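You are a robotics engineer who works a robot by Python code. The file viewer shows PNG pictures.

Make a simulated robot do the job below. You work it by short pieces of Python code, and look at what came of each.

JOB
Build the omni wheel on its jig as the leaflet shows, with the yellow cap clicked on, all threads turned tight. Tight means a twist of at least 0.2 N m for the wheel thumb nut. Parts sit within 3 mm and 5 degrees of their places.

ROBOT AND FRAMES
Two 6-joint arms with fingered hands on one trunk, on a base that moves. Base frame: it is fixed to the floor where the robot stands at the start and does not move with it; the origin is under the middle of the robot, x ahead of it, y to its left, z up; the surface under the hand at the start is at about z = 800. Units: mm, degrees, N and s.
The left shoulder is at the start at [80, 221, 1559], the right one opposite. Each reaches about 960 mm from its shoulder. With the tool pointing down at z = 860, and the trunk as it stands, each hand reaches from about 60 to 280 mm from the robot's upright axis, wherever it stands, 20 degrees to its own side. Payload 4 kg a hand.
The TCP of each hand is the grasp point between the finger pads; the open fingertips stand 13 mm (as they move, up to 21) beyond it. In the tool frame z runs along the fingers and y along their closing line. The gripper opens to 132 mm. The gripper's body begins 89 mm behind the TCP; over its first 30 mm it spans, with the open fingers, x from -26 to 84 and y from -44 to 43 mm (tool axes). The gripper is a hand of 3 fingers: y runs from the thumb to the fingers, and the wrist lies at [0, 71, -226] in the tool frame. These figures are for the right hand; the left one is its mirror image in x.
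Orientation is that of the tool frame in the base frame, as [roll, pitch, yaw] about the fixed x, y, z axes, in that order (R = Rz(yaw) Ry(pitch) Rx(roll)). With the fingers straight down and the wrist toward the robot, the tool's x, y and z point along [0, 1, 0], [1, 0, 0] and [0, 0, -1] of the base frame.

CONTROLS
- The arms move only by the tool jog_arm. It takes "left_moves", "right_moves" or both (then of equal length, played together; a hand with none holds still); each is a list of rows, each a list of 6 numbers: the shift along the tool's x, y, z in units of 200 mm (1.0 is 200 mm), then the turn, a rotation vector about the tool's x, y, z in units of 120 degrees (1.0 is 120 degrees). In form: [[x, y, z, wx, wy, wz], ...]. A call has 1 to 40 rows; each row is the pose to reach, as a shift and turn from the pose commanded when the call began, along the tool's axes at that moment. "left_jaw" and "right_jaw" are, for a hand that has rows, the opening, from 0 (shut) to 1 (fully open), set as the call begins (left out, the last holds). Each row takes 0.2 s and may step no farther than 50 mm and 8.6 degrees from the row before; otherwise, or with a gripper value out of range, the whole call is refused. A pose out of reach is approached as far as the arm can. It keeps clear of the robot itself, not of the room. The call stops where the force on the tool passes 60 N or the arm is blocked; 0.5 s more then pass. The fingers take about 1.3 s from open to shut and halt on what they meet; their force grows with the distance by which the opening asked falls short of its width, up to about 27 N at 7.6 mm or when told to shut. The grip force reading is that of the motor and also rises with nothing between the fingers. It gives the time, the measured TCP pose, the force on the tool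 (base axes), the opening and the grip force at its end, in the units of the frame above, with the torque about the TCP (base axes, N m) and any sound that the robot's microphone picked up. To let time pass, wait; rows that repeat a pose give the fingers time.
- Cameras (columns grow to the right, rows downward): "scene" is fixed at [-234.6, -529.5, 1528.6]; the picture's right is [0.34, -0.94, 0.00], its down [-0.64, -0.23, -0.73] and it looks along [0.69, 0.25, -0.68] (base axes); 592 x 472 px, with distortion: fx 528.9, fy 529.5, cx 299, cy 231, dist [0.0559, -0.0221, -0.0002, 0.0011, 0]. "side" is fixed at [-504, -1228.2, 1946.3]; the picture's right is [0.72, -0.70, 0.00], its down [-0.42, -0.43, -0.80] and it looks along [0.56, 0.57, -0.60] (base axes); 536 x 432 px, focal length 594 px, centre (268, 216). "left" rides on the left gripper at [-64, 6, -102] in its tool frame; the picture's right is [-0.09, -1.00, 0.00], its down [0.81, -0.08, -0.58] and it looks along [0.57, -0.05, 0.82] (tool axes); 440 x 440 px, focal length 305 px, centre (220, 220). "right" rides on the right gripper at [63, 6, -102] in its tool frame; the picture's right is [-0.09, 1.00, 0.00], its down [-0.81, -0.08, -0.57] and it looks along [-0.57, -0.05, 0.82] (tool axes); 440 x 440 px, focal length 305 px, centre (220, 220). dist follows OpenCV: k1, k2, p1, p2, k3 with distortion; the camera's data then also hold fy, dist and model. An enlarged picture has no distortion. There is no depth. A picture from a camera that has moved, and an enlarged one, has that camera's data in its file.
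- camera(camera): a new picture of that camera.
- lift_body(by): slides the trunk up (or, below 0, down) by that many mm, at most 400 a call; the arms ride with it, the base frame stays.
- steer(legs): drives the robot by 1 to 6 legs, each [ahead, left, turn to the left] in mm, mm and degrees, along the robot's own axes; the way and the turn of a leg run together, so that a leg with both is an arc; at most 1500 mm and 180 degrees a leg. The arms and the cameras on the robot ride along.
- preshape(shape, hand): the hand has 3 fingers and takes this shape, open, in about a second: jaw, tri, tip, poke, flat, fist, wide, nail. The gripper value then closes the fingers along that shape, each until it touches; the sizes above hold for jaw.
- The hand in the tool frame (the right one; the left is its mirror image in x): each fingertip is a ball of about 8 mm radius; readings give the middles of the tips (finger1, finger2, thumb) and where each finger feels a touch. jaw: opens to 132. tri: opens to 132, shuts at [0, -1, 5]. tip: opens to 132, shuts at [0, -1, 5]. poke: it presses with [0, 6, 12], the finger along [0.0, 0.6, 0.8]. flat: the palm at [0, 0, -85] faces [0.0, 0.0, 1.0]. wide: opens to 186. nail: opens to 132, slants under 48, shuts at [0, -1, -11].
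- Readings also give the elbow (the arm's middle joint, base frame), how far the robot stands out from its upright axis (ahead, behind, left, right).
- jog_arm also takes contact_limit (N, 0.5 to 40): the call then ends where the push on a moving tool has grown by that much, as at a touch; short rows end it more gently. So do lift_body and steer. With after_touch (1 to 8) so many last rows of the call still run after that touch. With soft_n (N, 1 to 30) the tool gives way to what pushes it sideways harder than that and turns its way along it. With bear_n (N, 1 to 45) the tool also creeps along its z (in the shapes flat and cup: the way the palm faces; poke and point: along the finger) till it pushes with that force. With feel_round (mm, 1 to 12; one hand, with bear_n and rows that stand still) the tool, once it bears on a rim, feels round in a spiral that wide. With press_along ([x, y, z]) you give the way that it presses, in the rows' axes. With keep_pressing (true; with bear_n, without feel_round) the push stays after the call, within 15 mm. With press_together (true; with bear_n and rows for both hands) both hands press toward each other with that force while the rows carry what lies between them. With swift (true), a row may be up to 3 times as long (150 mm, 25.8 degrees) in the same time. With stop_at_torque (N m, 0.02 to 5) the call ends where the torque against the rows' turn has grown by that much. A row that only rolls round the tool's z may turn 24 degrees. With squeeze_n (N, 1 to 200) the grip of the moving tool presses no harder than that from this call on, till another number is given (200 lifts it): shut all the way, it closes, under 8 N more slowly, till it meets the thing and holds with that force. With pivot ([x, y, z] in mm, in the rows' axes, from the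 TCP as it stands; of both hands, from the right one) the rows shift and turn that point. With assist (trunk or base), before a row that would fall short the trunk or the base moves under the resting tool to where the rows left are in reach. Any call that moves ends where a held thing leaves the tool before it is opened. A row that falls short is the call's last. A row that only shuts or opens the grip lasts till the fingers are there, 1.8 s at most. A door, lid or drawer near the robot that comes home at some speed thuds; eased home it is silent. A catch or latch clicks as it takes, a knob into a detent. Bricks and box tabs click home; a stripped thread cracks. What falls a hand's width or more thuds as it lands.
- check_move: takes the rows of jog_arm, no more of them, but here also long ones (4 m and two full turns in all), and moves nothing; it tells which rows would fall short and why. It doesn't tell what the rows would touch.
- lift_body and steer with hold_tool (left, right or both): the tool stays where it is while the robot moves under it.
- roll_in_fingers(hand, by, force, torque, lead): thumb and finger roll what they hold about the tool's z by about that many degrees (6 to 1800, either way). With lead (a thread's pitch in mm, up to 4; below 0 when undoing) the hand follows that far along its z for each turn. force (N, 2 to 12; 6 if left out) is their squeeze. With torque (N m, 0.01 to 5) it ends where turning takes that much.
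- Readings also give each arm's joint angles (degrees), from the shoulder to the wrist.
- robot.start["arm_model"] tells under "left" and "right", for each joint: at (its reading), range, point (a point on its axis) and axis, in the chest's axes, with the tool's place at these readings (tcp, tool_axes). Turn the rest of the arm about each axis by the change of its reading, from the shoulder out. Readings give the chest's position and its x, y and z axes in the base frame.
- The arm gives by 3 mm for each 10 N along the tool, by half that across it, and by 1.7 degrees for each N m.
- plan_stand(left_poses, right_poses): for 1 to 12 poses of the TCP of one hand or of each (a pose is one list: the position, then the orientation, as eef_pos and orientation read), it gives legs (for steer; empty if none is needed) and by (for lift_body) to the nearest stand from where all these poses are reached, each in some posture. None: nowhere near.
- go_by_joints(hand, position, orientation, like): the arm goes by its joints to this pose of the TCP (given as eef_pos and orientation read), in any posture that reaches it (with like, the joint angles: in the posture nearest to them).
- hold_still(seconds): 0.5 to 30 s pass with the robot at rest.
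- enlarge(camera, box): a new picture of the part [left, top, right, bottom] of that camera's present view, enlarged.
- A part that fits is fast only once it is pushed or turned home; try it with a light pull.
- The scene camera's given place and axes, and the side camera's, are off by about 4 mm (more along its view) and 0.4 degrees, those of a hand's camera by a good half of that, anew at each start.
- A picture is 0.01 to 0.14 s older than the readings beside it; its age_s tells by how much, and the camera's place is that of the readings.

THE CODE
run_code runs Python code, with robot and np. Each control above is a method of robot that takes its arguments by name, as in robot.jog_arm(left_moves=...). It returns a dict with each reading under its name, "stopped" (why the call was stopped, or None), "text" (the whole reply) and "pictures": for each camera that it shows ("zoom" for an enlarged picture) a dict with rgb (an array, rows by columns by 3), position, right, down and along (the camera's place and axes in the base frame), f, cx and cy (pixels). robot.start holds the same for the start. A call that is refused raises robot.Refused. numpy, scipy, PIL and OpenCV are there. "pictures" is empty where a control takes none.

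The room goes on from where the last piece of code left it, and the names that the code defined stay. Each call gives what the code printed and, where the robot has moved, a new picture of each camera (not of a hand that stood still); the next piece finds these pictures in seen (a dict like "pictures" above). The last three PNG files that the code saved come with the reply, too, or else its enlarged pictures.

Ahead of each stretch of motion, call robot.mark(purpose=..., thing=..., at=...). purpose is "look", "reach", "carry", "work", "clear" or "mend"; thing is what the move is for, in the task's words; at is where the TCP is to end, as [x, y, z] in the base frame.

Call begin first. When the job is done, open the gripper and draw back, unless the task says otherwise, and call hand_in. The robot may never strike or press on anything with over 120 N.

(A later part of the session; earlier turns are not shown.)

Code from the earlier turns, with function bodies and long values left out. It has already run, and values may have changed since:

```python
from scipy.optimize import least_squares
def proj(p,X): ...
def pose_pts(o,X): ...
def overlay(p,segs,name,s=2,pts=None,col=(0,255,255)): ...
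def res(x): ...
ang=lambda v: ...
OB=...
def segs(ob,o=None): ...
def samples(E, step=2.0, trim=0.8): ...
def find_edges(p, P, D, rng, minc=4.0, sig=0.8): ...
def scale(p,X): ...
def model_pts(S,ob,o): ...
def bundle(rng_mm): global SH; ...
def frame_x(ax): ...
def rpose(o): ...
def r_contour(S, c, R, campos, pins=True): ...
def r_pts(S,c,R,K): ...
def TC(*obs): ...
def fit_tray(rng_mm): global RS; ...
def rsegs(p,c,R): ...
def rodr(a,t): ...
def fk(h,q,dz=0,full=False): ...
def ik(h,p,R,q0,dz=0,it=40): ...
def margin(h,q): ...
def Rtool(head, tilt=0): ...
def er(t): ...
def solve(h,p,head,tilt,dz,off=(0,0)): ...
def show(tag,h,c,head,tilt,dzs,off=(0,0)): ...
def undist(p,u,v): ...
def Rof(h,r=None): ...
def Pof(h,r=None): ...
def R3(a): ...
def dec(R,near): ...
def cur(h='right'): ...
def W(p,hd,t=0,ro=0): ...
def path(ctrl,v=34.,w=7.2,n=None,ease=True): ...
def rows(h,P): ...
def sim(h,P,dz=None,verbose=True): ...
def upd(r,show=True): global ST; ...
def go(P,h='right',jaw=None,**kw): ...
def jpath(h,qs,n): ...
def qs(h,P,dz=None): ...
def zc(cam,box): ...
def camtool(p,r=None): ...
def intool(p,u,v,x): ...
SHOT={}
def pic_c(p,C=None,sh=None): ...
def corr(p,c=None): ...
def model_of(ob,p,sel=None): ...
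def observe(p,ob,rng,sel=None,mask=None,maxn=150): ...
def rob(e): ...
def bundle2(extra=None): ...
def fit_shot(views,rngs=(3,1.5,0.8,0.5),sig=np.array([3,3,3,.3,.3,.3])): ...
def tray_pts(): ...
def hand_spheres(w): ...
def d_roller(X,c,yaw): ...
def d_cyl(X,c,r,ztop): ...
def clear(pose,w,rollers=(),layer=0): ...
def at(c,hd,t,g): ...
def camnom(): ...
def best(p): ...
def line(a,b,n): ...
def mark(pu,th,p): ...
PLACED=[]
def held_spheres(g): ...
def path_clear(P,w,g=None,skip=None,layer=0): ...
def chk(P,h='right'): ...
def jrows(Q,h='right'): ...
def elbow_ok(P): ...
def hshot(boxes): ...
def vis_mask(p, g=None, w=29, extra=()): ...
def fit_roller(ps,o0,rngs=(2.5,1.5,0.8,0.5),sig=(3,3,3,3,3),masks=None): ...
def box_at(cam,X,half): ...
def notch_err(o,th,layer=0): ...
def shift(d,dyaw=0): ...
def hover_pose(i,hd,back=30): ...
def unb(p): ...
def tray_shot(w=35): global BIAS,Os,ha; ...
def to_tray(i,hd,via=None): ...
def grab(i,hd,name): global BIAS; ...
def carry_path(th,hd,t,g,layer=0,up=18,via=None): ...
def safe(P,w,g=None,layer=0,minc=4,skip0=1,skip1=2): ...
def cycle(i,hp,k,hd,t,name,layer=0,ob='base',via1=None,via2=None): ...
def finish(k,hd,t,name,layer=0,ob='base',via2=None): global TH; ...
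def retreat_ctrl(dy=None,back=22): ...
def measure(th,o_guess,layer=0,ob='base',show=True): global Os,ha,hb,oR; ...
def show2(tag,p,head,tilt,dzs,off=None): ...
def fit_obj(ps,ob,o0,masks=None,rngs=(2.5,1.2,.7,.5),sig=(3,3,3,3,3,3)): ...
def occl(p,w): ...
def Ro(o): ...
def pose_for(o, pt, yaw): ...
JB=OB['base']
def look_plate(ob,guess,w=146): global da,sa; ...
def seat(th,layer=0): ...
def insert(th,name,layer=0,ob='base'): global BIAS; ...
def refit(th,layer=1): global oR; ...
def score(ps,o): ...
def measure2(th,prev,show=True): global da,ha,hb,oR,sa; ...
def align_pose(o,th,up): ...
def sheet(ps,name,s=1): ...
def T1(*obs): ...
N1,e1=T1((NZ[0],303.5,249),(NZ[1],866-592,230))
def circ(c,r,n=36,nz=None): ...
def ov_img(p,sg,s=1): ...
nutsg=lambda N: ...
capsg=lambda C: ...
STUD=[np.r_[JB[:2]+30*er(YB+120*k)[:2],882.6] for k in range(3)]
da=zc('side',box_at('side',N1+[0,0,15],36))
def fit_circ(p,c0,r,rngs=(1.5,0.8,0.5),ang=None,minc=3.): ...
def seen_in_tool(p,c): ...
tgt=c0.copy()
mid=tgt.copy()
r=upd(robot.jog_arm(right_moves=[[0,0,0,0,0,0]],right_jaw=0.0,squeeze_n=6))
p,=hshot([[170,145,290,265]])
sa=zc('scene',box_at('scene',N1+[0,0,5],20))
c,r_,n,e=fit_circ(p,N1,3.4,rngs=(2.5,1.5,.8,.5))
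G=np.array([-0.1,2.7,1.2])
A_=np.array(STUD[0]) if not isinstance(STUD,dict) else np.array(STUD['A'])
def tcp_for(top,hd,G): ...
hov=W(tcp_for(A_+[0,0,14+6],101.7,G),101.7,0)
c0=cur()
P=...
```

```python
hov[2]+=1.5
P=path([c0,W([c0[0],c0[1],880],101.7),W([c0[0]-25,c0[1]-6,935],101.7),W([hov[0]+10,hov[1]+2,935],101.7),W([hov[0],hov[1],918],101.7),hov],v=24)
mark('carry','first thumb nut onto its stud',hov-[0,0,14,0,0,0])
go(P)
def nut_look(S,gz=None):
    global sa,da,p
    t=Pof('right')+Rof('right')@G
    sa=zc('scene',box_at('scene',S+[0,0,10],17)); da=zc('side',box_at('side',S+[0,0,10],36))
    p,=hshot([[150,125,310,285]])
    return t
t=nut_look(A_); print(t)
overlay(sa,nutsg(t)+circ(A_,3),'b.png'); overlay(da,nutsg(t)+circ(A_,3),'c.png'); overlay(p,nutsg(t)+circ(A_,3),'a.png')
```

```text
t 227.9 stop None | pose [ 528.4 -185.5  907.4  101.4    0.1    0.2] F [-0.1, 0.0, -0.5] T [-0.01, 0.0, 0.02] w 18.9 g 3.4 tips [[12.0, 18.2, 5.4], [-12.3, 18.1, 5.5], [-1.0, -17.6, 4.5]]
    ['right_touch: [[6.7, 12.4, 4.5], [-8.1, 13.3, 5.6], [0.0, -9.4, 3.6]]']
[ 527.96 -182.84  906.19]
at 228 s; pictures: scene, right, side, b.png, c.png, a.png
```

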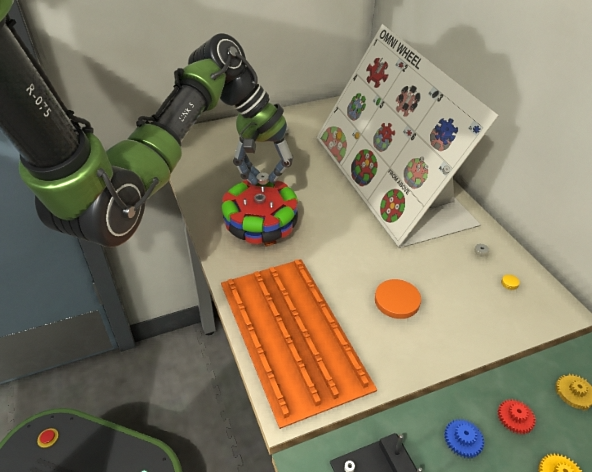

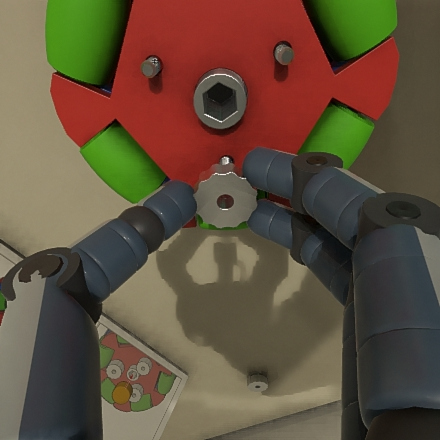

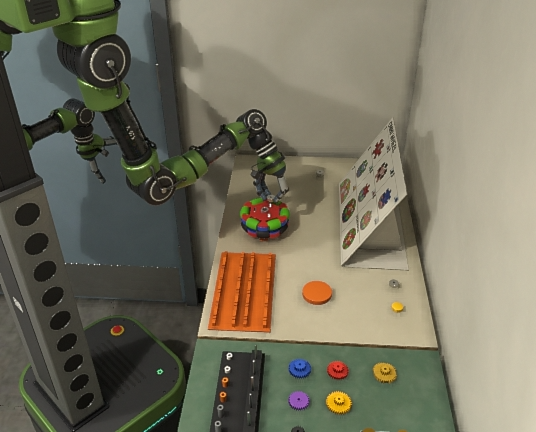

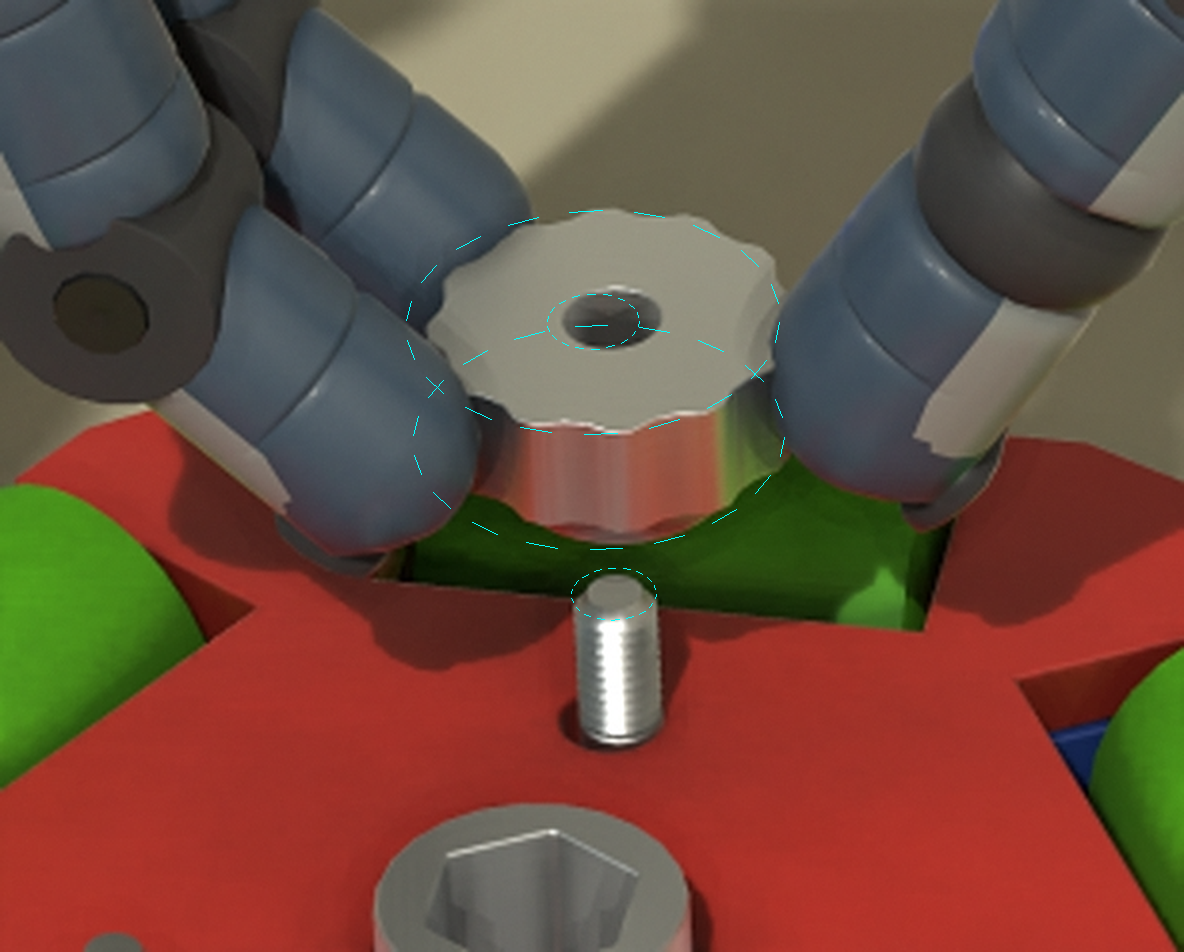

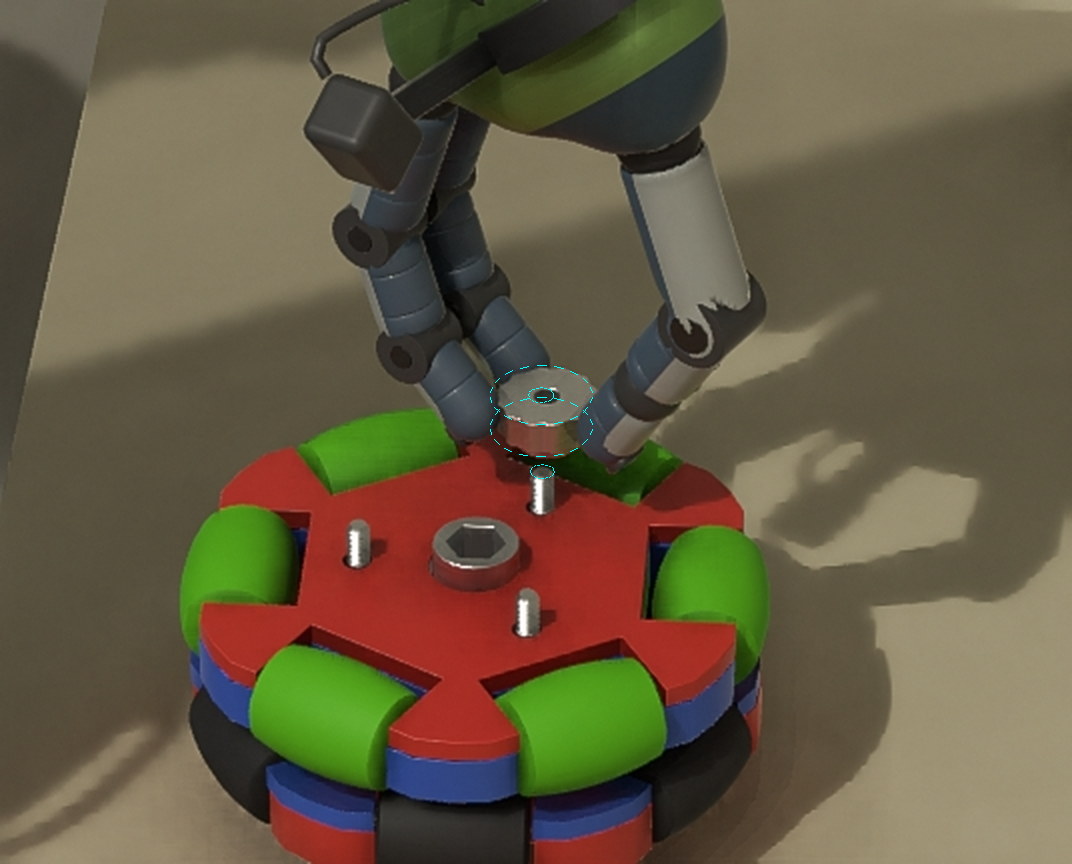

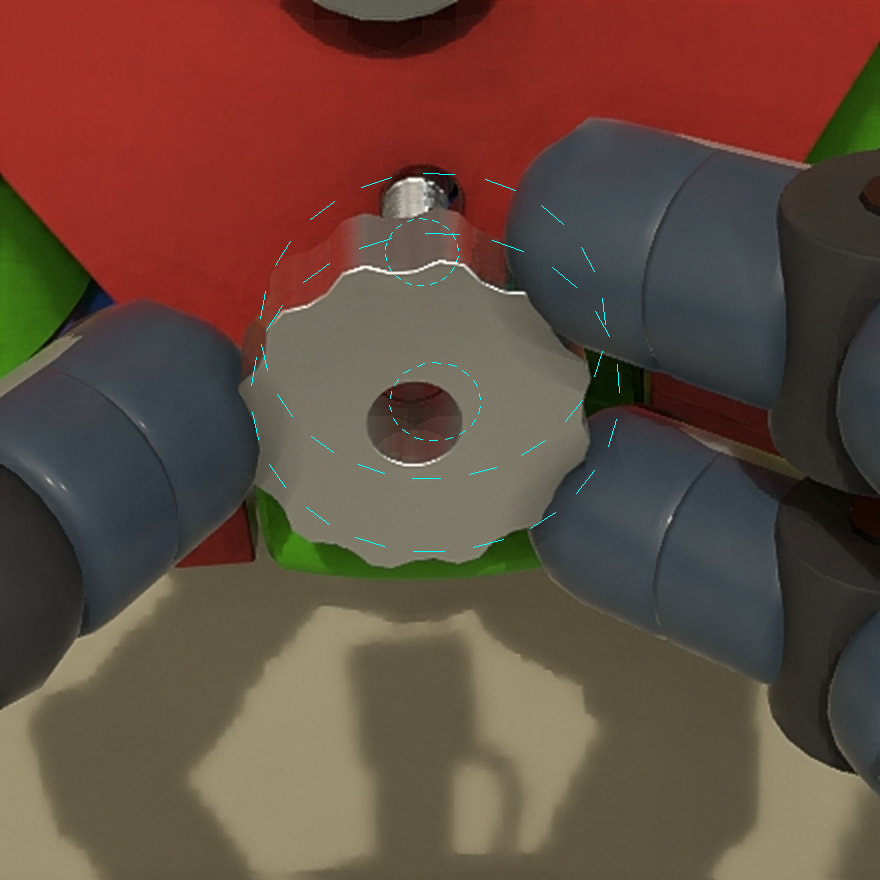

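```python
def fit_ring(ps,c0,r,rngs=(2.0,1.2,0.7,0.5),minc=3.,wts=None,verbose=True):
    c=np.array(c0,float); a=np.radians(np.arange(0,360,5.)); U=np.stack([np.cos(a),np.sin(a),0*a],1); D=np.stack([-np.sin(a),np.cos(a),0*a],1)
    for rg in rngs:
        M=[]
        for p in ps:
            q=corr(p); sc=q['f']/((c-q['position'])@q['along']); ok,uv,nn=find_edges(p,c+r*U,D,max(1.5,rg*sc),minc=minc); M.append((q,sc,ok,uv,nn))
        def f(x): return np.concatenate([((proj(q,x[:3]+x[3]*U[ok])-uv[ok])*nn[ok]).sum(1)/sc for q,sc,ok,uv,nn in M]+[[(x[3]-r)*2],(x[:3]-c0)*0.03])
        s=least_squares(f,np.r_[c,r],loss='soft_l1',f_scale=0.15); c=s.x[:3]
    if verbose:
        out=[]
        for p in ps:
            cc,_,n,e=fit_circ(p,c,r,rngs=(0.6,0.5)); out.append((p['cam'],(cc-c)[:2].round(2),int(n)))
        print('ring',c,round(s.x[3],2),out)
    return c
def wheel_shot(boxes,extra=()):
    ps=hshot(boxes)
    fit_shot([(q,'top2',None,vis_mask(q,None,19,extra)) for q in ps[:1]])
    return ps
PLACED_old=PLACED; print(len(PLACED))
ex=[np.r_[t-[0,0,5],14.5]]
pw,p=wheel_shot([[40,0,400,360],[180,155,270,245]],ex); print(SHOT[p['shot']],best(p))
sa=zc('scene',box_at('scene',A_+[0,0,15],17)); da=zc('side',box_at('side',A_+[0,0,15],14))
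g=T1((sa,*proj(corr(sa),t)[0]),(da,*proj(corr(da),t)[0])) 
c=fit_ring([sa,da,p],t+[0.5,-1.2,0],3.4)
print('nut - stud',c-A_,'in tool',seen_in_tool(p,c)-Rof('right').T@(np.stack([p['right'],p['down'],p['along']],1)@SHOT[p['shot']][:3]))
sheet([ov_img(q,nutsg(c)+circ(A_,3)) for q in (sa,da,p)]+[ov_img(pw,list(segs('top2',OB['top2'])))],'a.png')
```

```text
12
[ 0.24 -0.83 -1.4  -0.02  0.03 -0.04] [ 529.31 -186.17  906.98]
ring [ 529.09 -183.84  905.71] 3.42 [('scene', array([0.05, 0.12]), 72), ('side', array([-0.03, -0.1 ]), 72), ('right', array([-0.02, -0.02]), 72)]
nut - stud [ 1.34 -0.34 23.11] in tool [-0.25  2.33  1.27]
at 228 s; pictures: a.png
```

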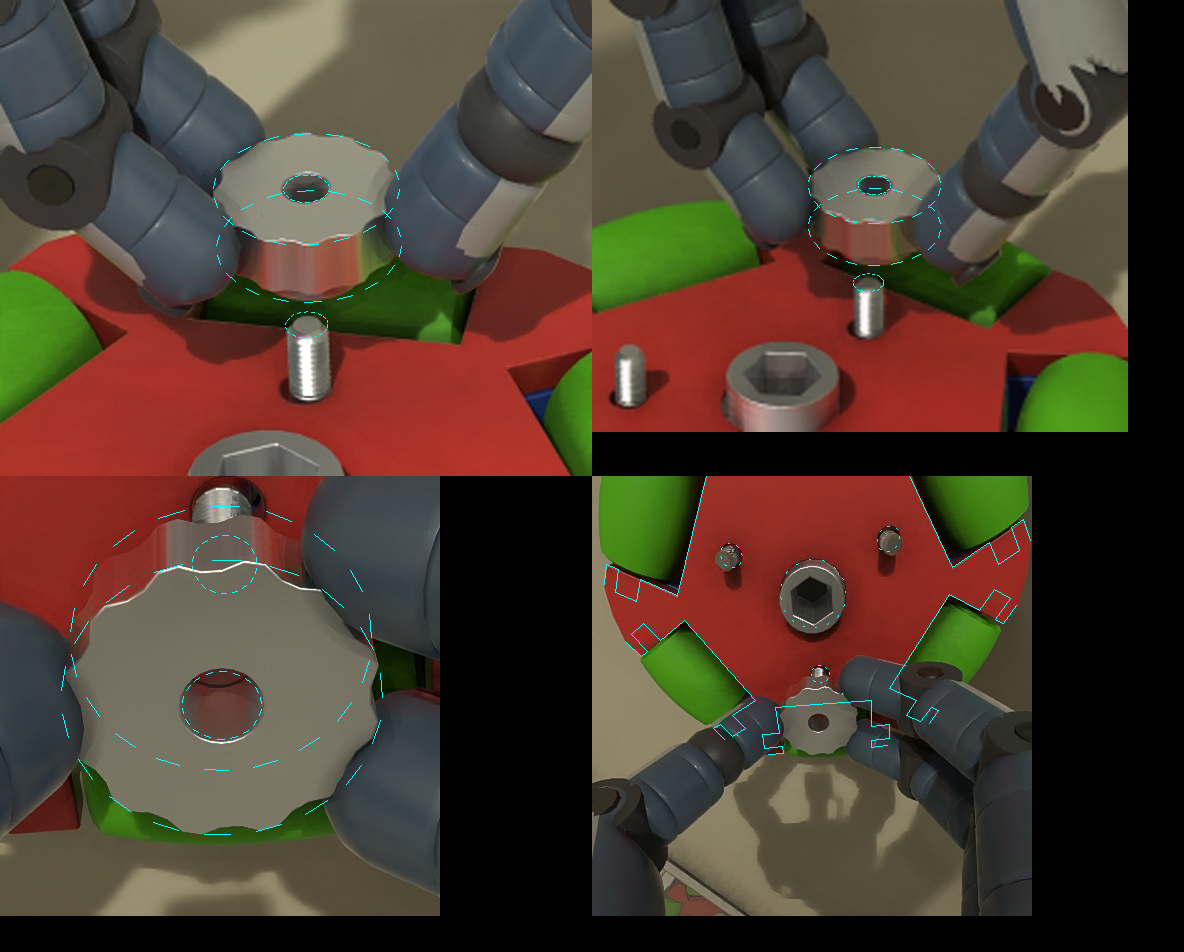

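```python
def rel(d,n=None,dyaw=0,first=True):
    c0=cur(); d=np.array(d,float); t=c0.copy(); t[:3]+=d; t[3]+=dyaw
    m=t.copy(); m[2]=c0[2]+d[2]*0.4
    return path([c0,m,t],v=3.,n=n)
def nut_meas(S,guess,name='a.png'):
    global sa,da,p,pw
    ex=[np.r_[guess-[0,0,5],14.5]]+[np.r_[x-[0,0,5],14.5] for x in NUTS_ON]
    pw,p=wheel_shot([[40,0,400,360],[180,155,270,245]],ex)
    sa=zc('scene',box_at('scene',guess-[0,0,6],17)); da=zc('side',box_at('side',guess-[0,0,6],14))
    c=fit_ring([sa,da,p],guess,3.4)
    gt=seen_in_tool(p,c)-Rof('right').T@(np.stack([p['right'],p['down'],p['along']],1)@SHOT[p['shot']][:3])
    print('nut - stud',c-S,'bottom',round(c[2]-14,1),'in tool',gt,'tcp',best(p))
    sheet([ov_img(q,nutsg(c)+circ(S,3)) for q in (sa,da,p)]+[ov_img(pw,list(segs('top2',OB['top2'])))],name)
    return c
NUTS_ON=[]
d=np.array([-1.34,0.34,-6.5])
go(rel(d,n=4),contact_limit=2)
c=nut_meas(A_,c+d)
```

```text
t 229.1 stop None | pose [ 527.4 -185.   900.5  101.4    0.1    0.2] F [0.6, -0.2, 0.0] T [0.0, 0.01, -0.03] w 18.9 g 3.9 tips [[12.0, 18.2, 5.4], [-12.3, 18.1, 5.5], [-1.0, -17.6, 4.5]]
    ['right_touch: [[6.8, 13.2, 5.1], [-7.8, 12.6, 5.4], [0.4, -10.6, 3.2]]']
ring [ 526.94 -183.85  898.83] 3.41 [('scene', array([-0.03,  0.11]), 72), ('side', array([-0.04, -0.04]), 72), ('right', array([ 0.06, -0.07]), 72)]
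nut - stud [-0.81 -0.35 16.23] bottom 884.8 in tool [-0.46  2.45  1.49] tcp [ 526.97 -186.33  900.32]
at 229 s; pictures: scene, right, side, a.png
```

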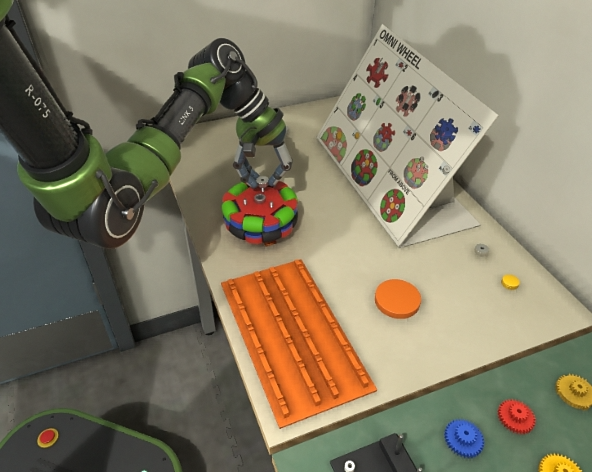

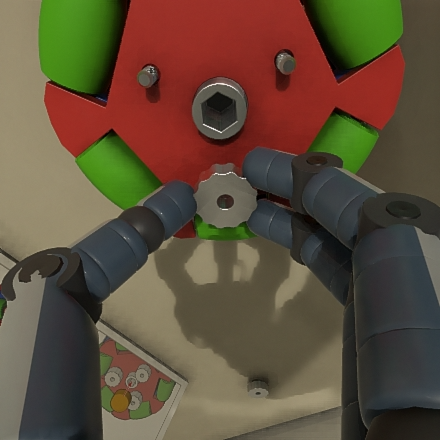

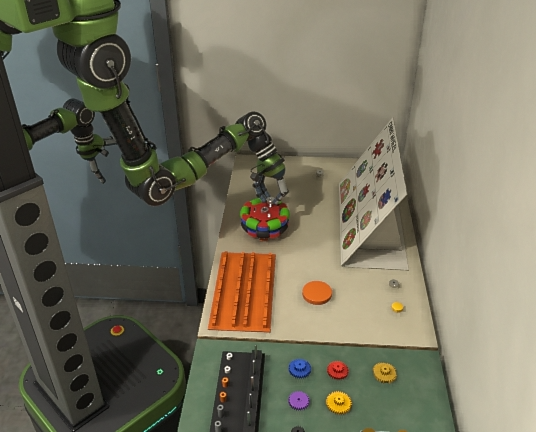

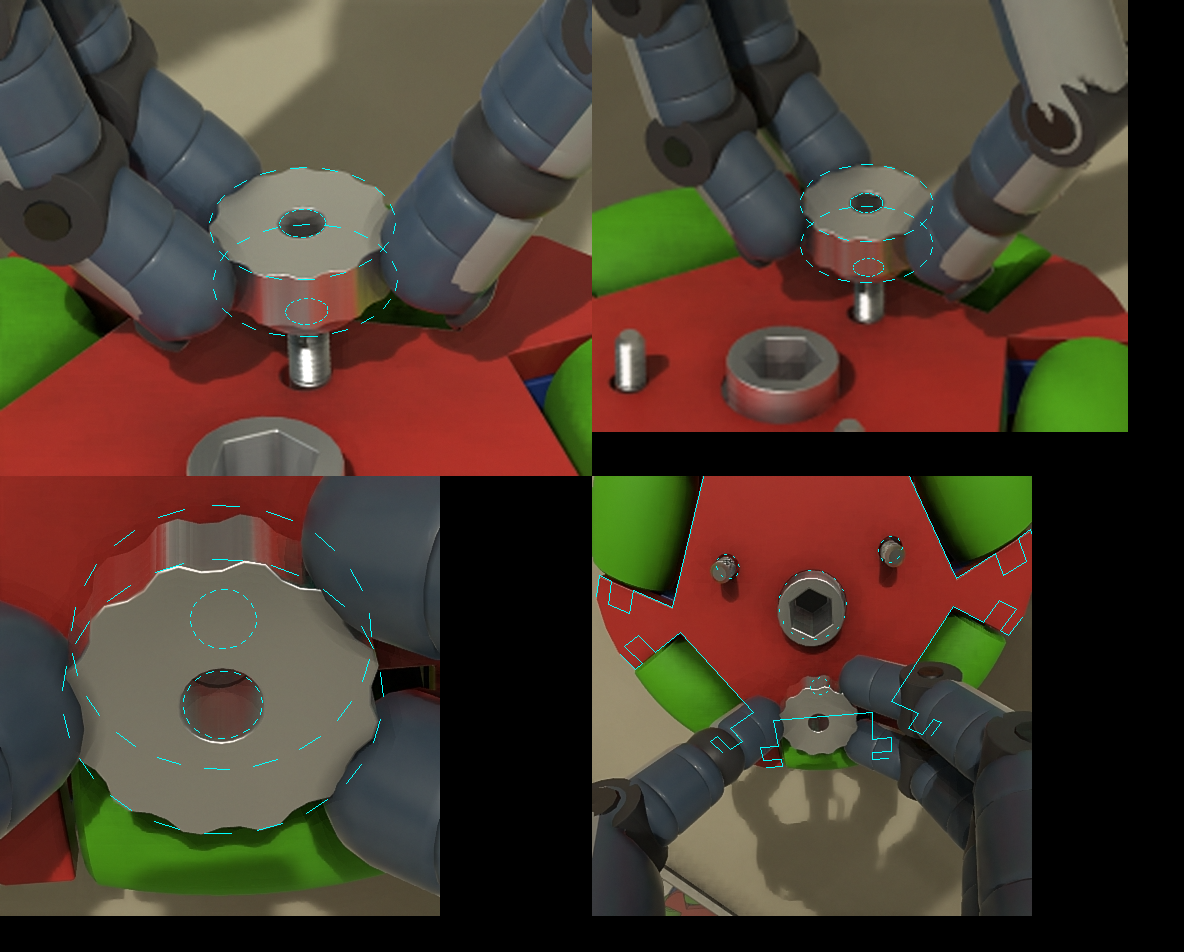

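```python
c0=cur(); a=c0.copy(); a[:3]+=[0.65,0.35,-1.0]; b=a.copy(); b[2]-=11
P=np.vstack([[a],line(a,b,13)])
r=go(P,contact_limit=2); print([l for l in r['text'].split('\n') if 'stop' in l or 'mean' in l])
c=nut_meas(A_,c+(cur()-c0)[:3])
```

```text
t 232.0 stop stopped in row 12 (right hand): the force on the tool changed by as much as was asked; the commanded pose now lies on the row's line, as far along as the tool got | pose [ 527.6 -185.2  890.4  101.4    0.1    0.2] F [0.3, -0.7, 0.0] T [0.02, -0.04, 0.01] w 18.9 g 4.7 tips [[12.0, 16.8, 4.6], [-12.3, 18.1, 5.5], [-0.8, -17.5, 4.2]]
    ['right_touch: [[7.4, 13.3, 5.2], [-8.5, 13.1, 4.8], [-0.6, -10.8, 5.0]]']
["stopped in row 12 (right hand): the force on the tool changed by as much as was asked; the commanded pose now lies on the row's line, as far along as the tool got"]
ring [ 527.74 -183.57  889.21] 3.4 [('scene', array([0.02, 0.13]), 72), ('side', array([-0.03, -0.08]), 72), ('right', array([ 0.01, -0.04]), 72)]
nut - stud [-0.01 -0.08  6.61] bottom 875.2 in tool [-0.65  1.8   1.5 ] tcp [ 527.46 -185.46  890.71]
at 232 s; pictures: scene, right, side, a.png
```

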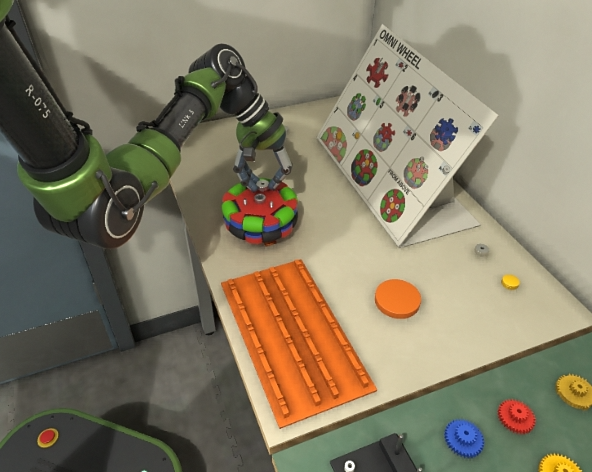

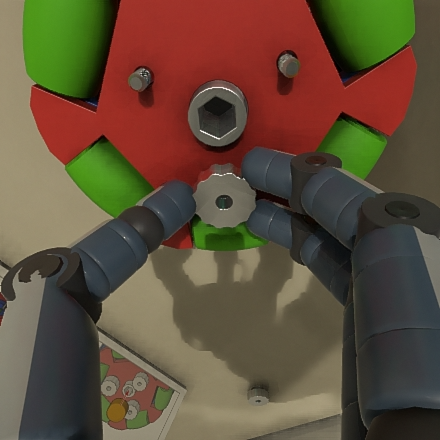

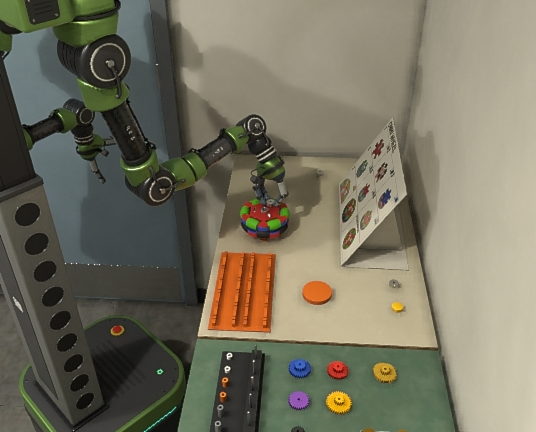

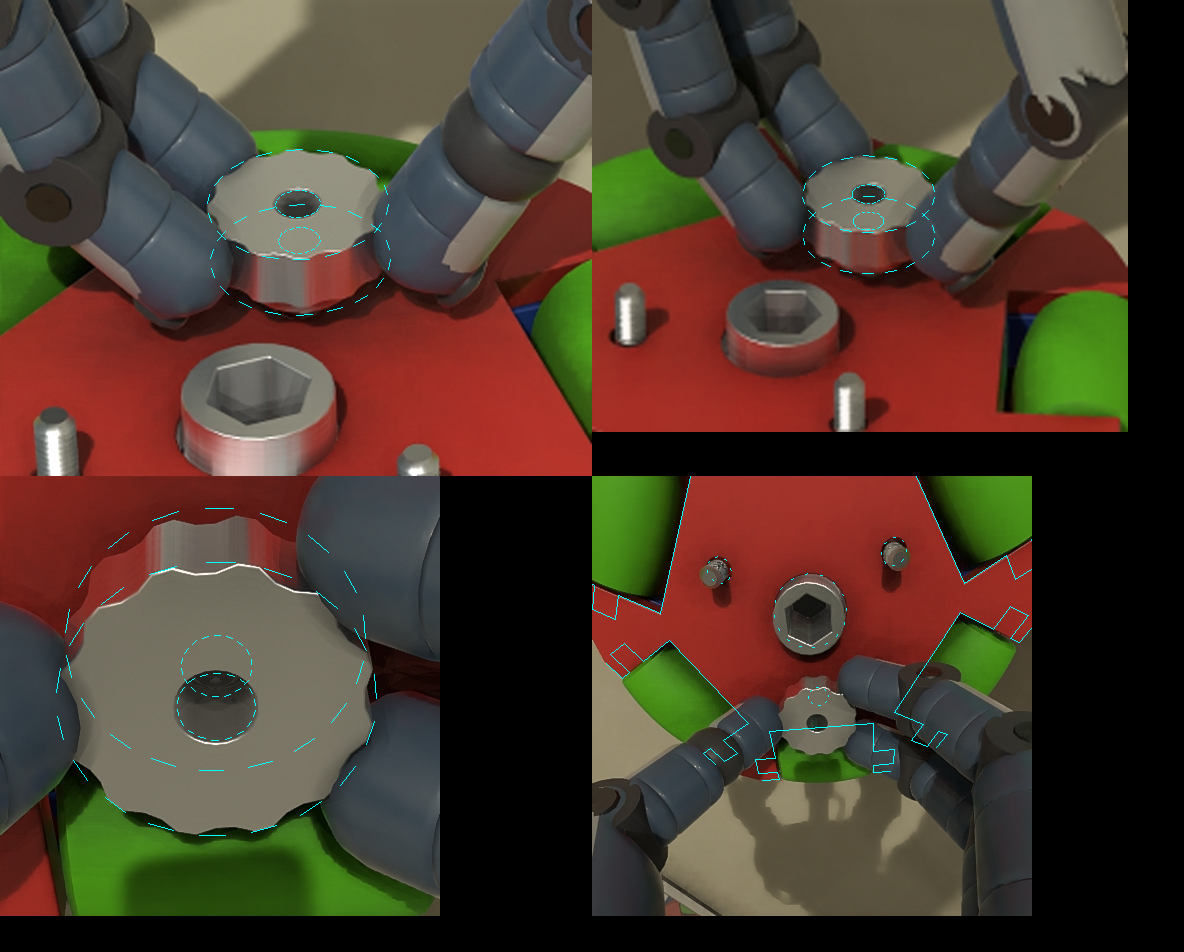

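```python
mark('work','screw the first thumb nut tight',cur()-[0,0,3.9,0,0,0])
c0=cur()
r=upd(robot.roll_in_fingers(hand='right',by=360,force=6,torque=0.3,lead=1.0)); print(r['text'])
c=nut_meas(A_,c+[0,0,-0.8])
```

```text
t 293.4 stop None | pose [ 530.5  -181.5   890.6    78.73   -1.3    -1.2 ] F [0.2, -0.3, 0.6] T [-0.02, -0.01, -0.05] w 28.5 g 0.0 tips [[12.5, 22.3, 4.9], [-12.0, 22.1, 4.8], [-0.1, -22.8, 3.9]]
    ['fingers rolled: 320.0']
time_s: 293.4
left_eef_pos: [326.3, 369.0, 877.3]
left_orientation: [140.2, 0.2, 93.2]
left_ft_force: [-0.9, 0.6, -0.1]
left_mean force: [0.09, -0.24, 0.16]
left_wrist_torque: [0.01, 0.01, 0.02]
left_width: 132.2
left_grasp_force: 0.1
left_shape: jaw
left_fingertips: [[-12.5, 73.8, 4.4], [12.0, 73.4, 5.5], [-0.3, -75.4, 4.1]]
left_joint angles: [8.3, -35.4, 0.0, 125.8, 0.2, -90.6, -5.3]
left_elbow: [-106.1, 315.5, 1129.6]
right_eef_pos: [530.5, -181.5, 890.6]
right_orientation: [178.7, 1.2, 168.7]
right_ft_force: [0.2, -0.3, 0.6]
right_mean force: [0.22, -0.11, -0.11]
right_wrist_torque: [-0.02, -0.01, -0.05]
right_width: 28.5
right_grasp_force: 0.0
right_shape: tip
right_fingertips: [[12.5, 22.3, 4.9], [-12.0, 22.1, 4.8], [-0.1, -22.8, 3.9]]
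right_joint angles: [2.3, 11.7, 0.0, 88.0, -39.4, -102.1, -88.3]
right_elbow: [193.1, -103.0, 1098.4]
trunk travel left (down, up): [-711.0, 129.0]
robot x, y, heading: [0.9, 120.7, -0.0]
stands out: [585.0, 290.0, 302.0, 371.0]
chest position: [2.3, 120.4, 1459.0]
chest axes: [[1.0, 0.0013, -0.0012], [-0.0013, 1.0, 0.0002], [0.0012, -0.0001, 1.0]]
fingers rolled: 320.0
strokes: 7
ring [ 528.45 -183.43  887.42] 3.42 [('scene', array([ 0.13, -0.16]), 72), ('side', array([-0.07,  0.05]), 72), ('right', array([-0.03,  0.08]), 72)]
nut - stud [0.7  0.06 4.82] bottom 873.4 in tool [ 2.19 -1.25  4.1 ] tcp [ 530.73 -182.71  891.59]
at 293 s; pictures: scene, right, side, a.png
```

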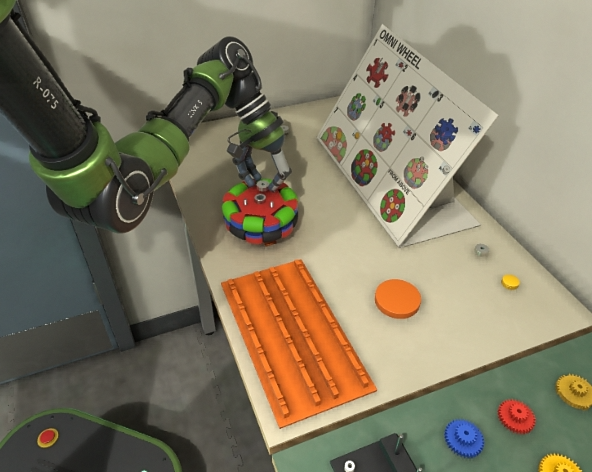

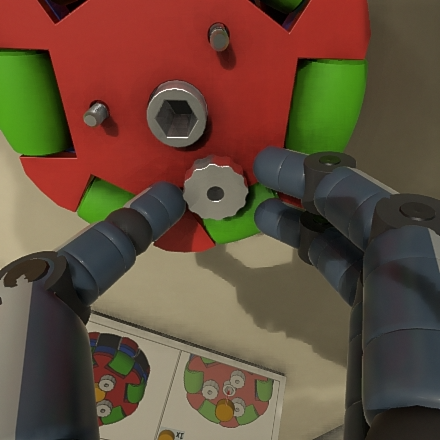

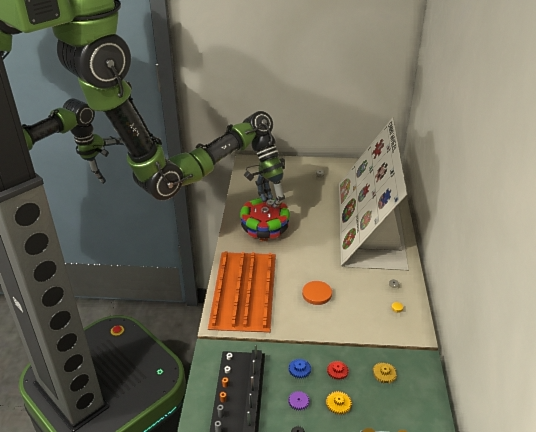

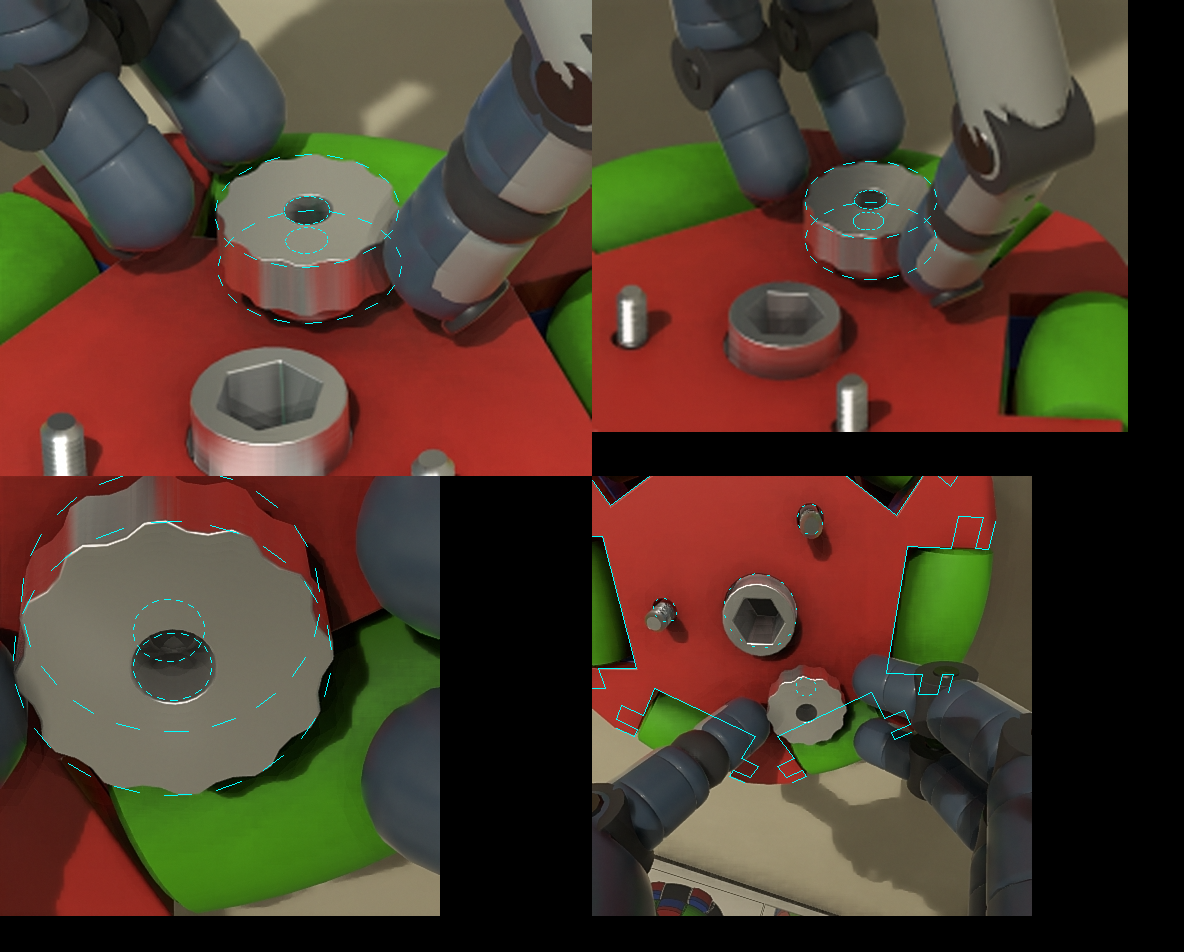

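```python
print(OB['top2'], OB['base'])
o2=look_plate('top2',np.r_[OB['top2'],0,0][:6] if len(OB['top2'])<6 else OB['top2'],w=28)
```

```text
[ 497.94 -189.06  871.3    11.63] [ 498.37 -189.56  836.99  -18.34]
plate [ 497.56 -189.97  871.37   11.65    0.05   -0.06] [238, 240] off jig [-0.81 -0.41] -0.015170713303870542
at 293 s; pictures: b.png, c.png
```

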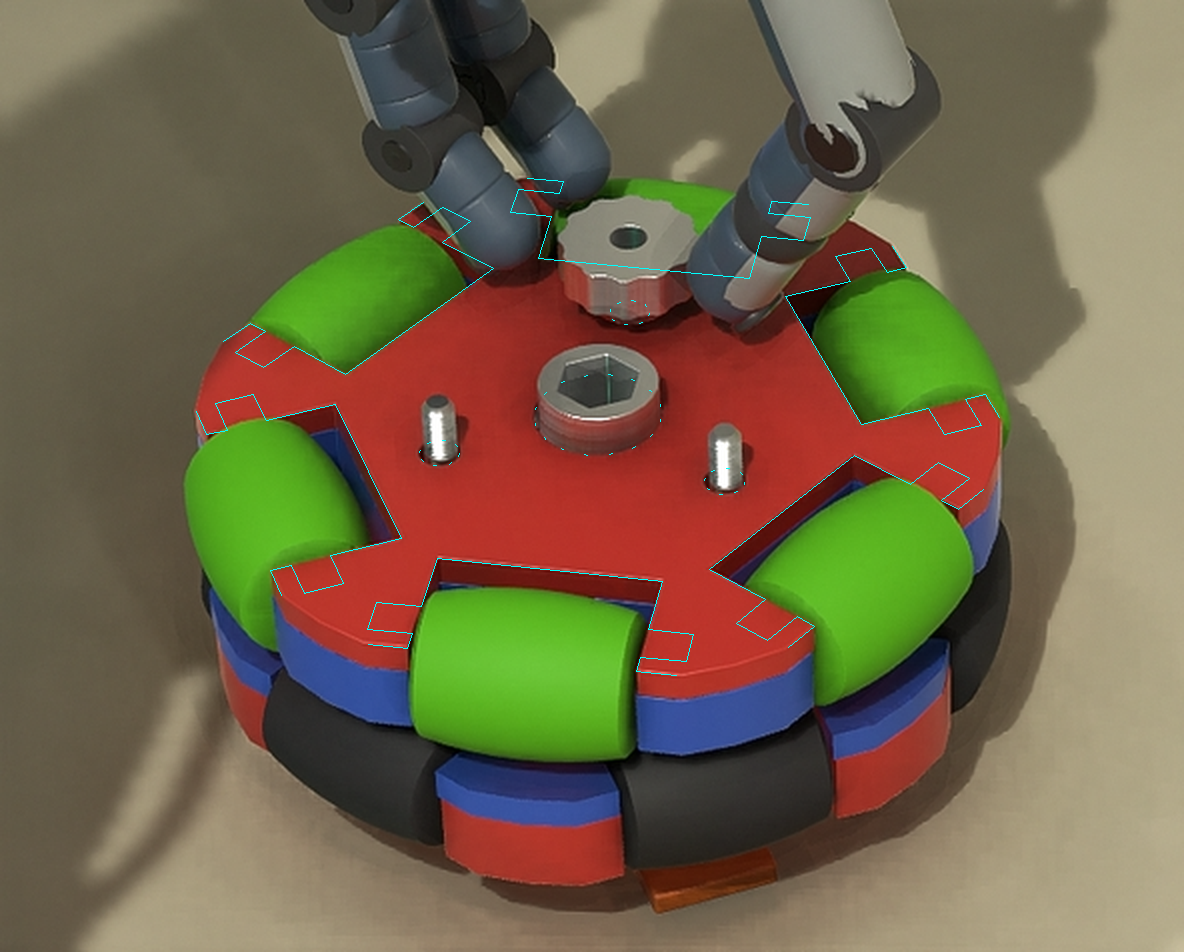

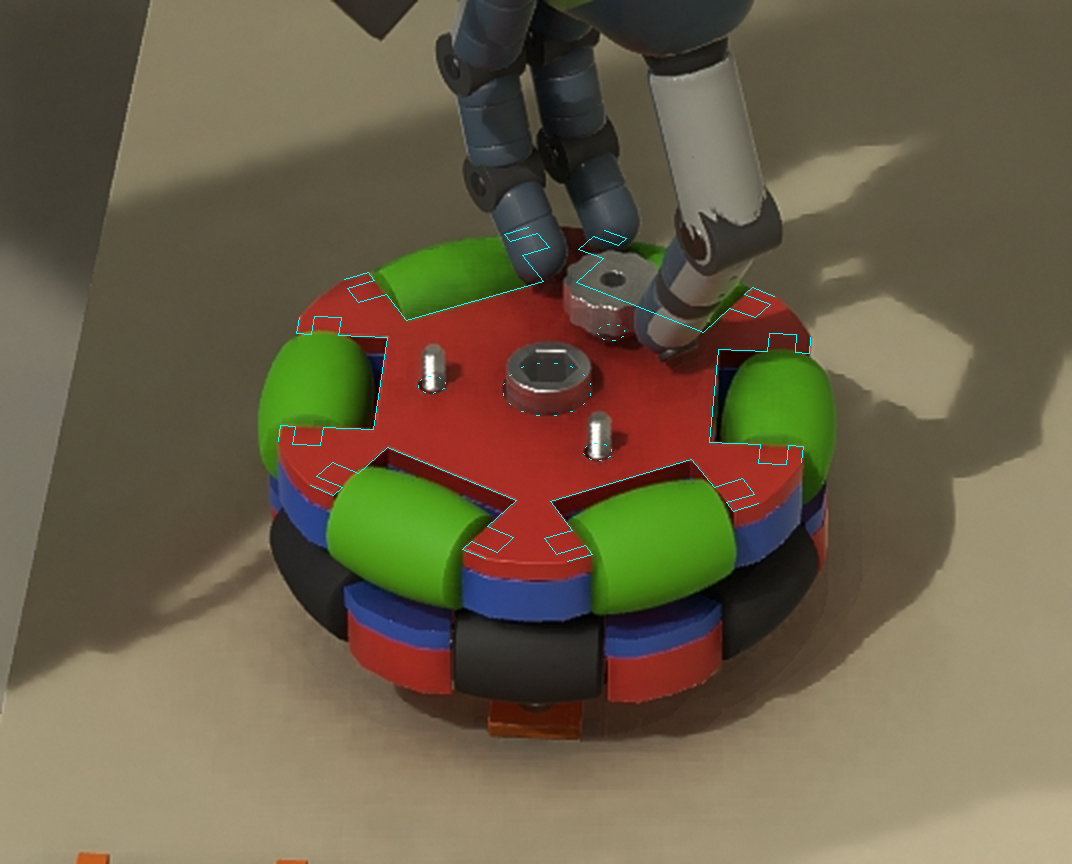

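```python
OB['top2']=np.array(o2[:4])
hub0=np.r_[JB[:2],878.5]
sa=zc('scene',box_at('scene',hub0,24)); da=zc('side',box_at('side',hub0,18))
pw,ph=wheel_shot([[40,0,400,360],[120,60,240,180]],[np.r_[c-[0,0,5],14.5]])
h=fit_ring([sa,da,ph],hub0,10.7,rngs=(1.5,1,.6,.5)); print('hub',h-hub0)
sheet([ov_img(q,circ(h,11)+circ(np.array(STUD[1]),3)+circ(np.array(STUD[2]),3)+nutsg(c)) for q in (sa,da,ph,pw)],'b.png')
c=nut_meas(A_,c)
```

```text
ring [ 498.19 -190.    878.53] 10.87 [('scene', array([-0.06,  0.03]), 71), ('side', array([0.15, 0.06]), 72), ('right', array([ 0.07, -0.01]), 72)]
hub [-0.18 -0.44  0.03]
ring [ 527.55 -184.08  888.28] 3.41 [('scene', array([0.1, 0.1]), 72), ('side', array([-0.2 , -0.14]), 72), ('right', array([ 0.03, -0.03]), 72)]
nut - stud [-0.2  -0.59  5.68] bottom 874.3 in tool [ 2.71 -1.21  3.23] tcp [ 530.37 -183.48  891.59]
at 293 s; pictures: b.png, a.png
```

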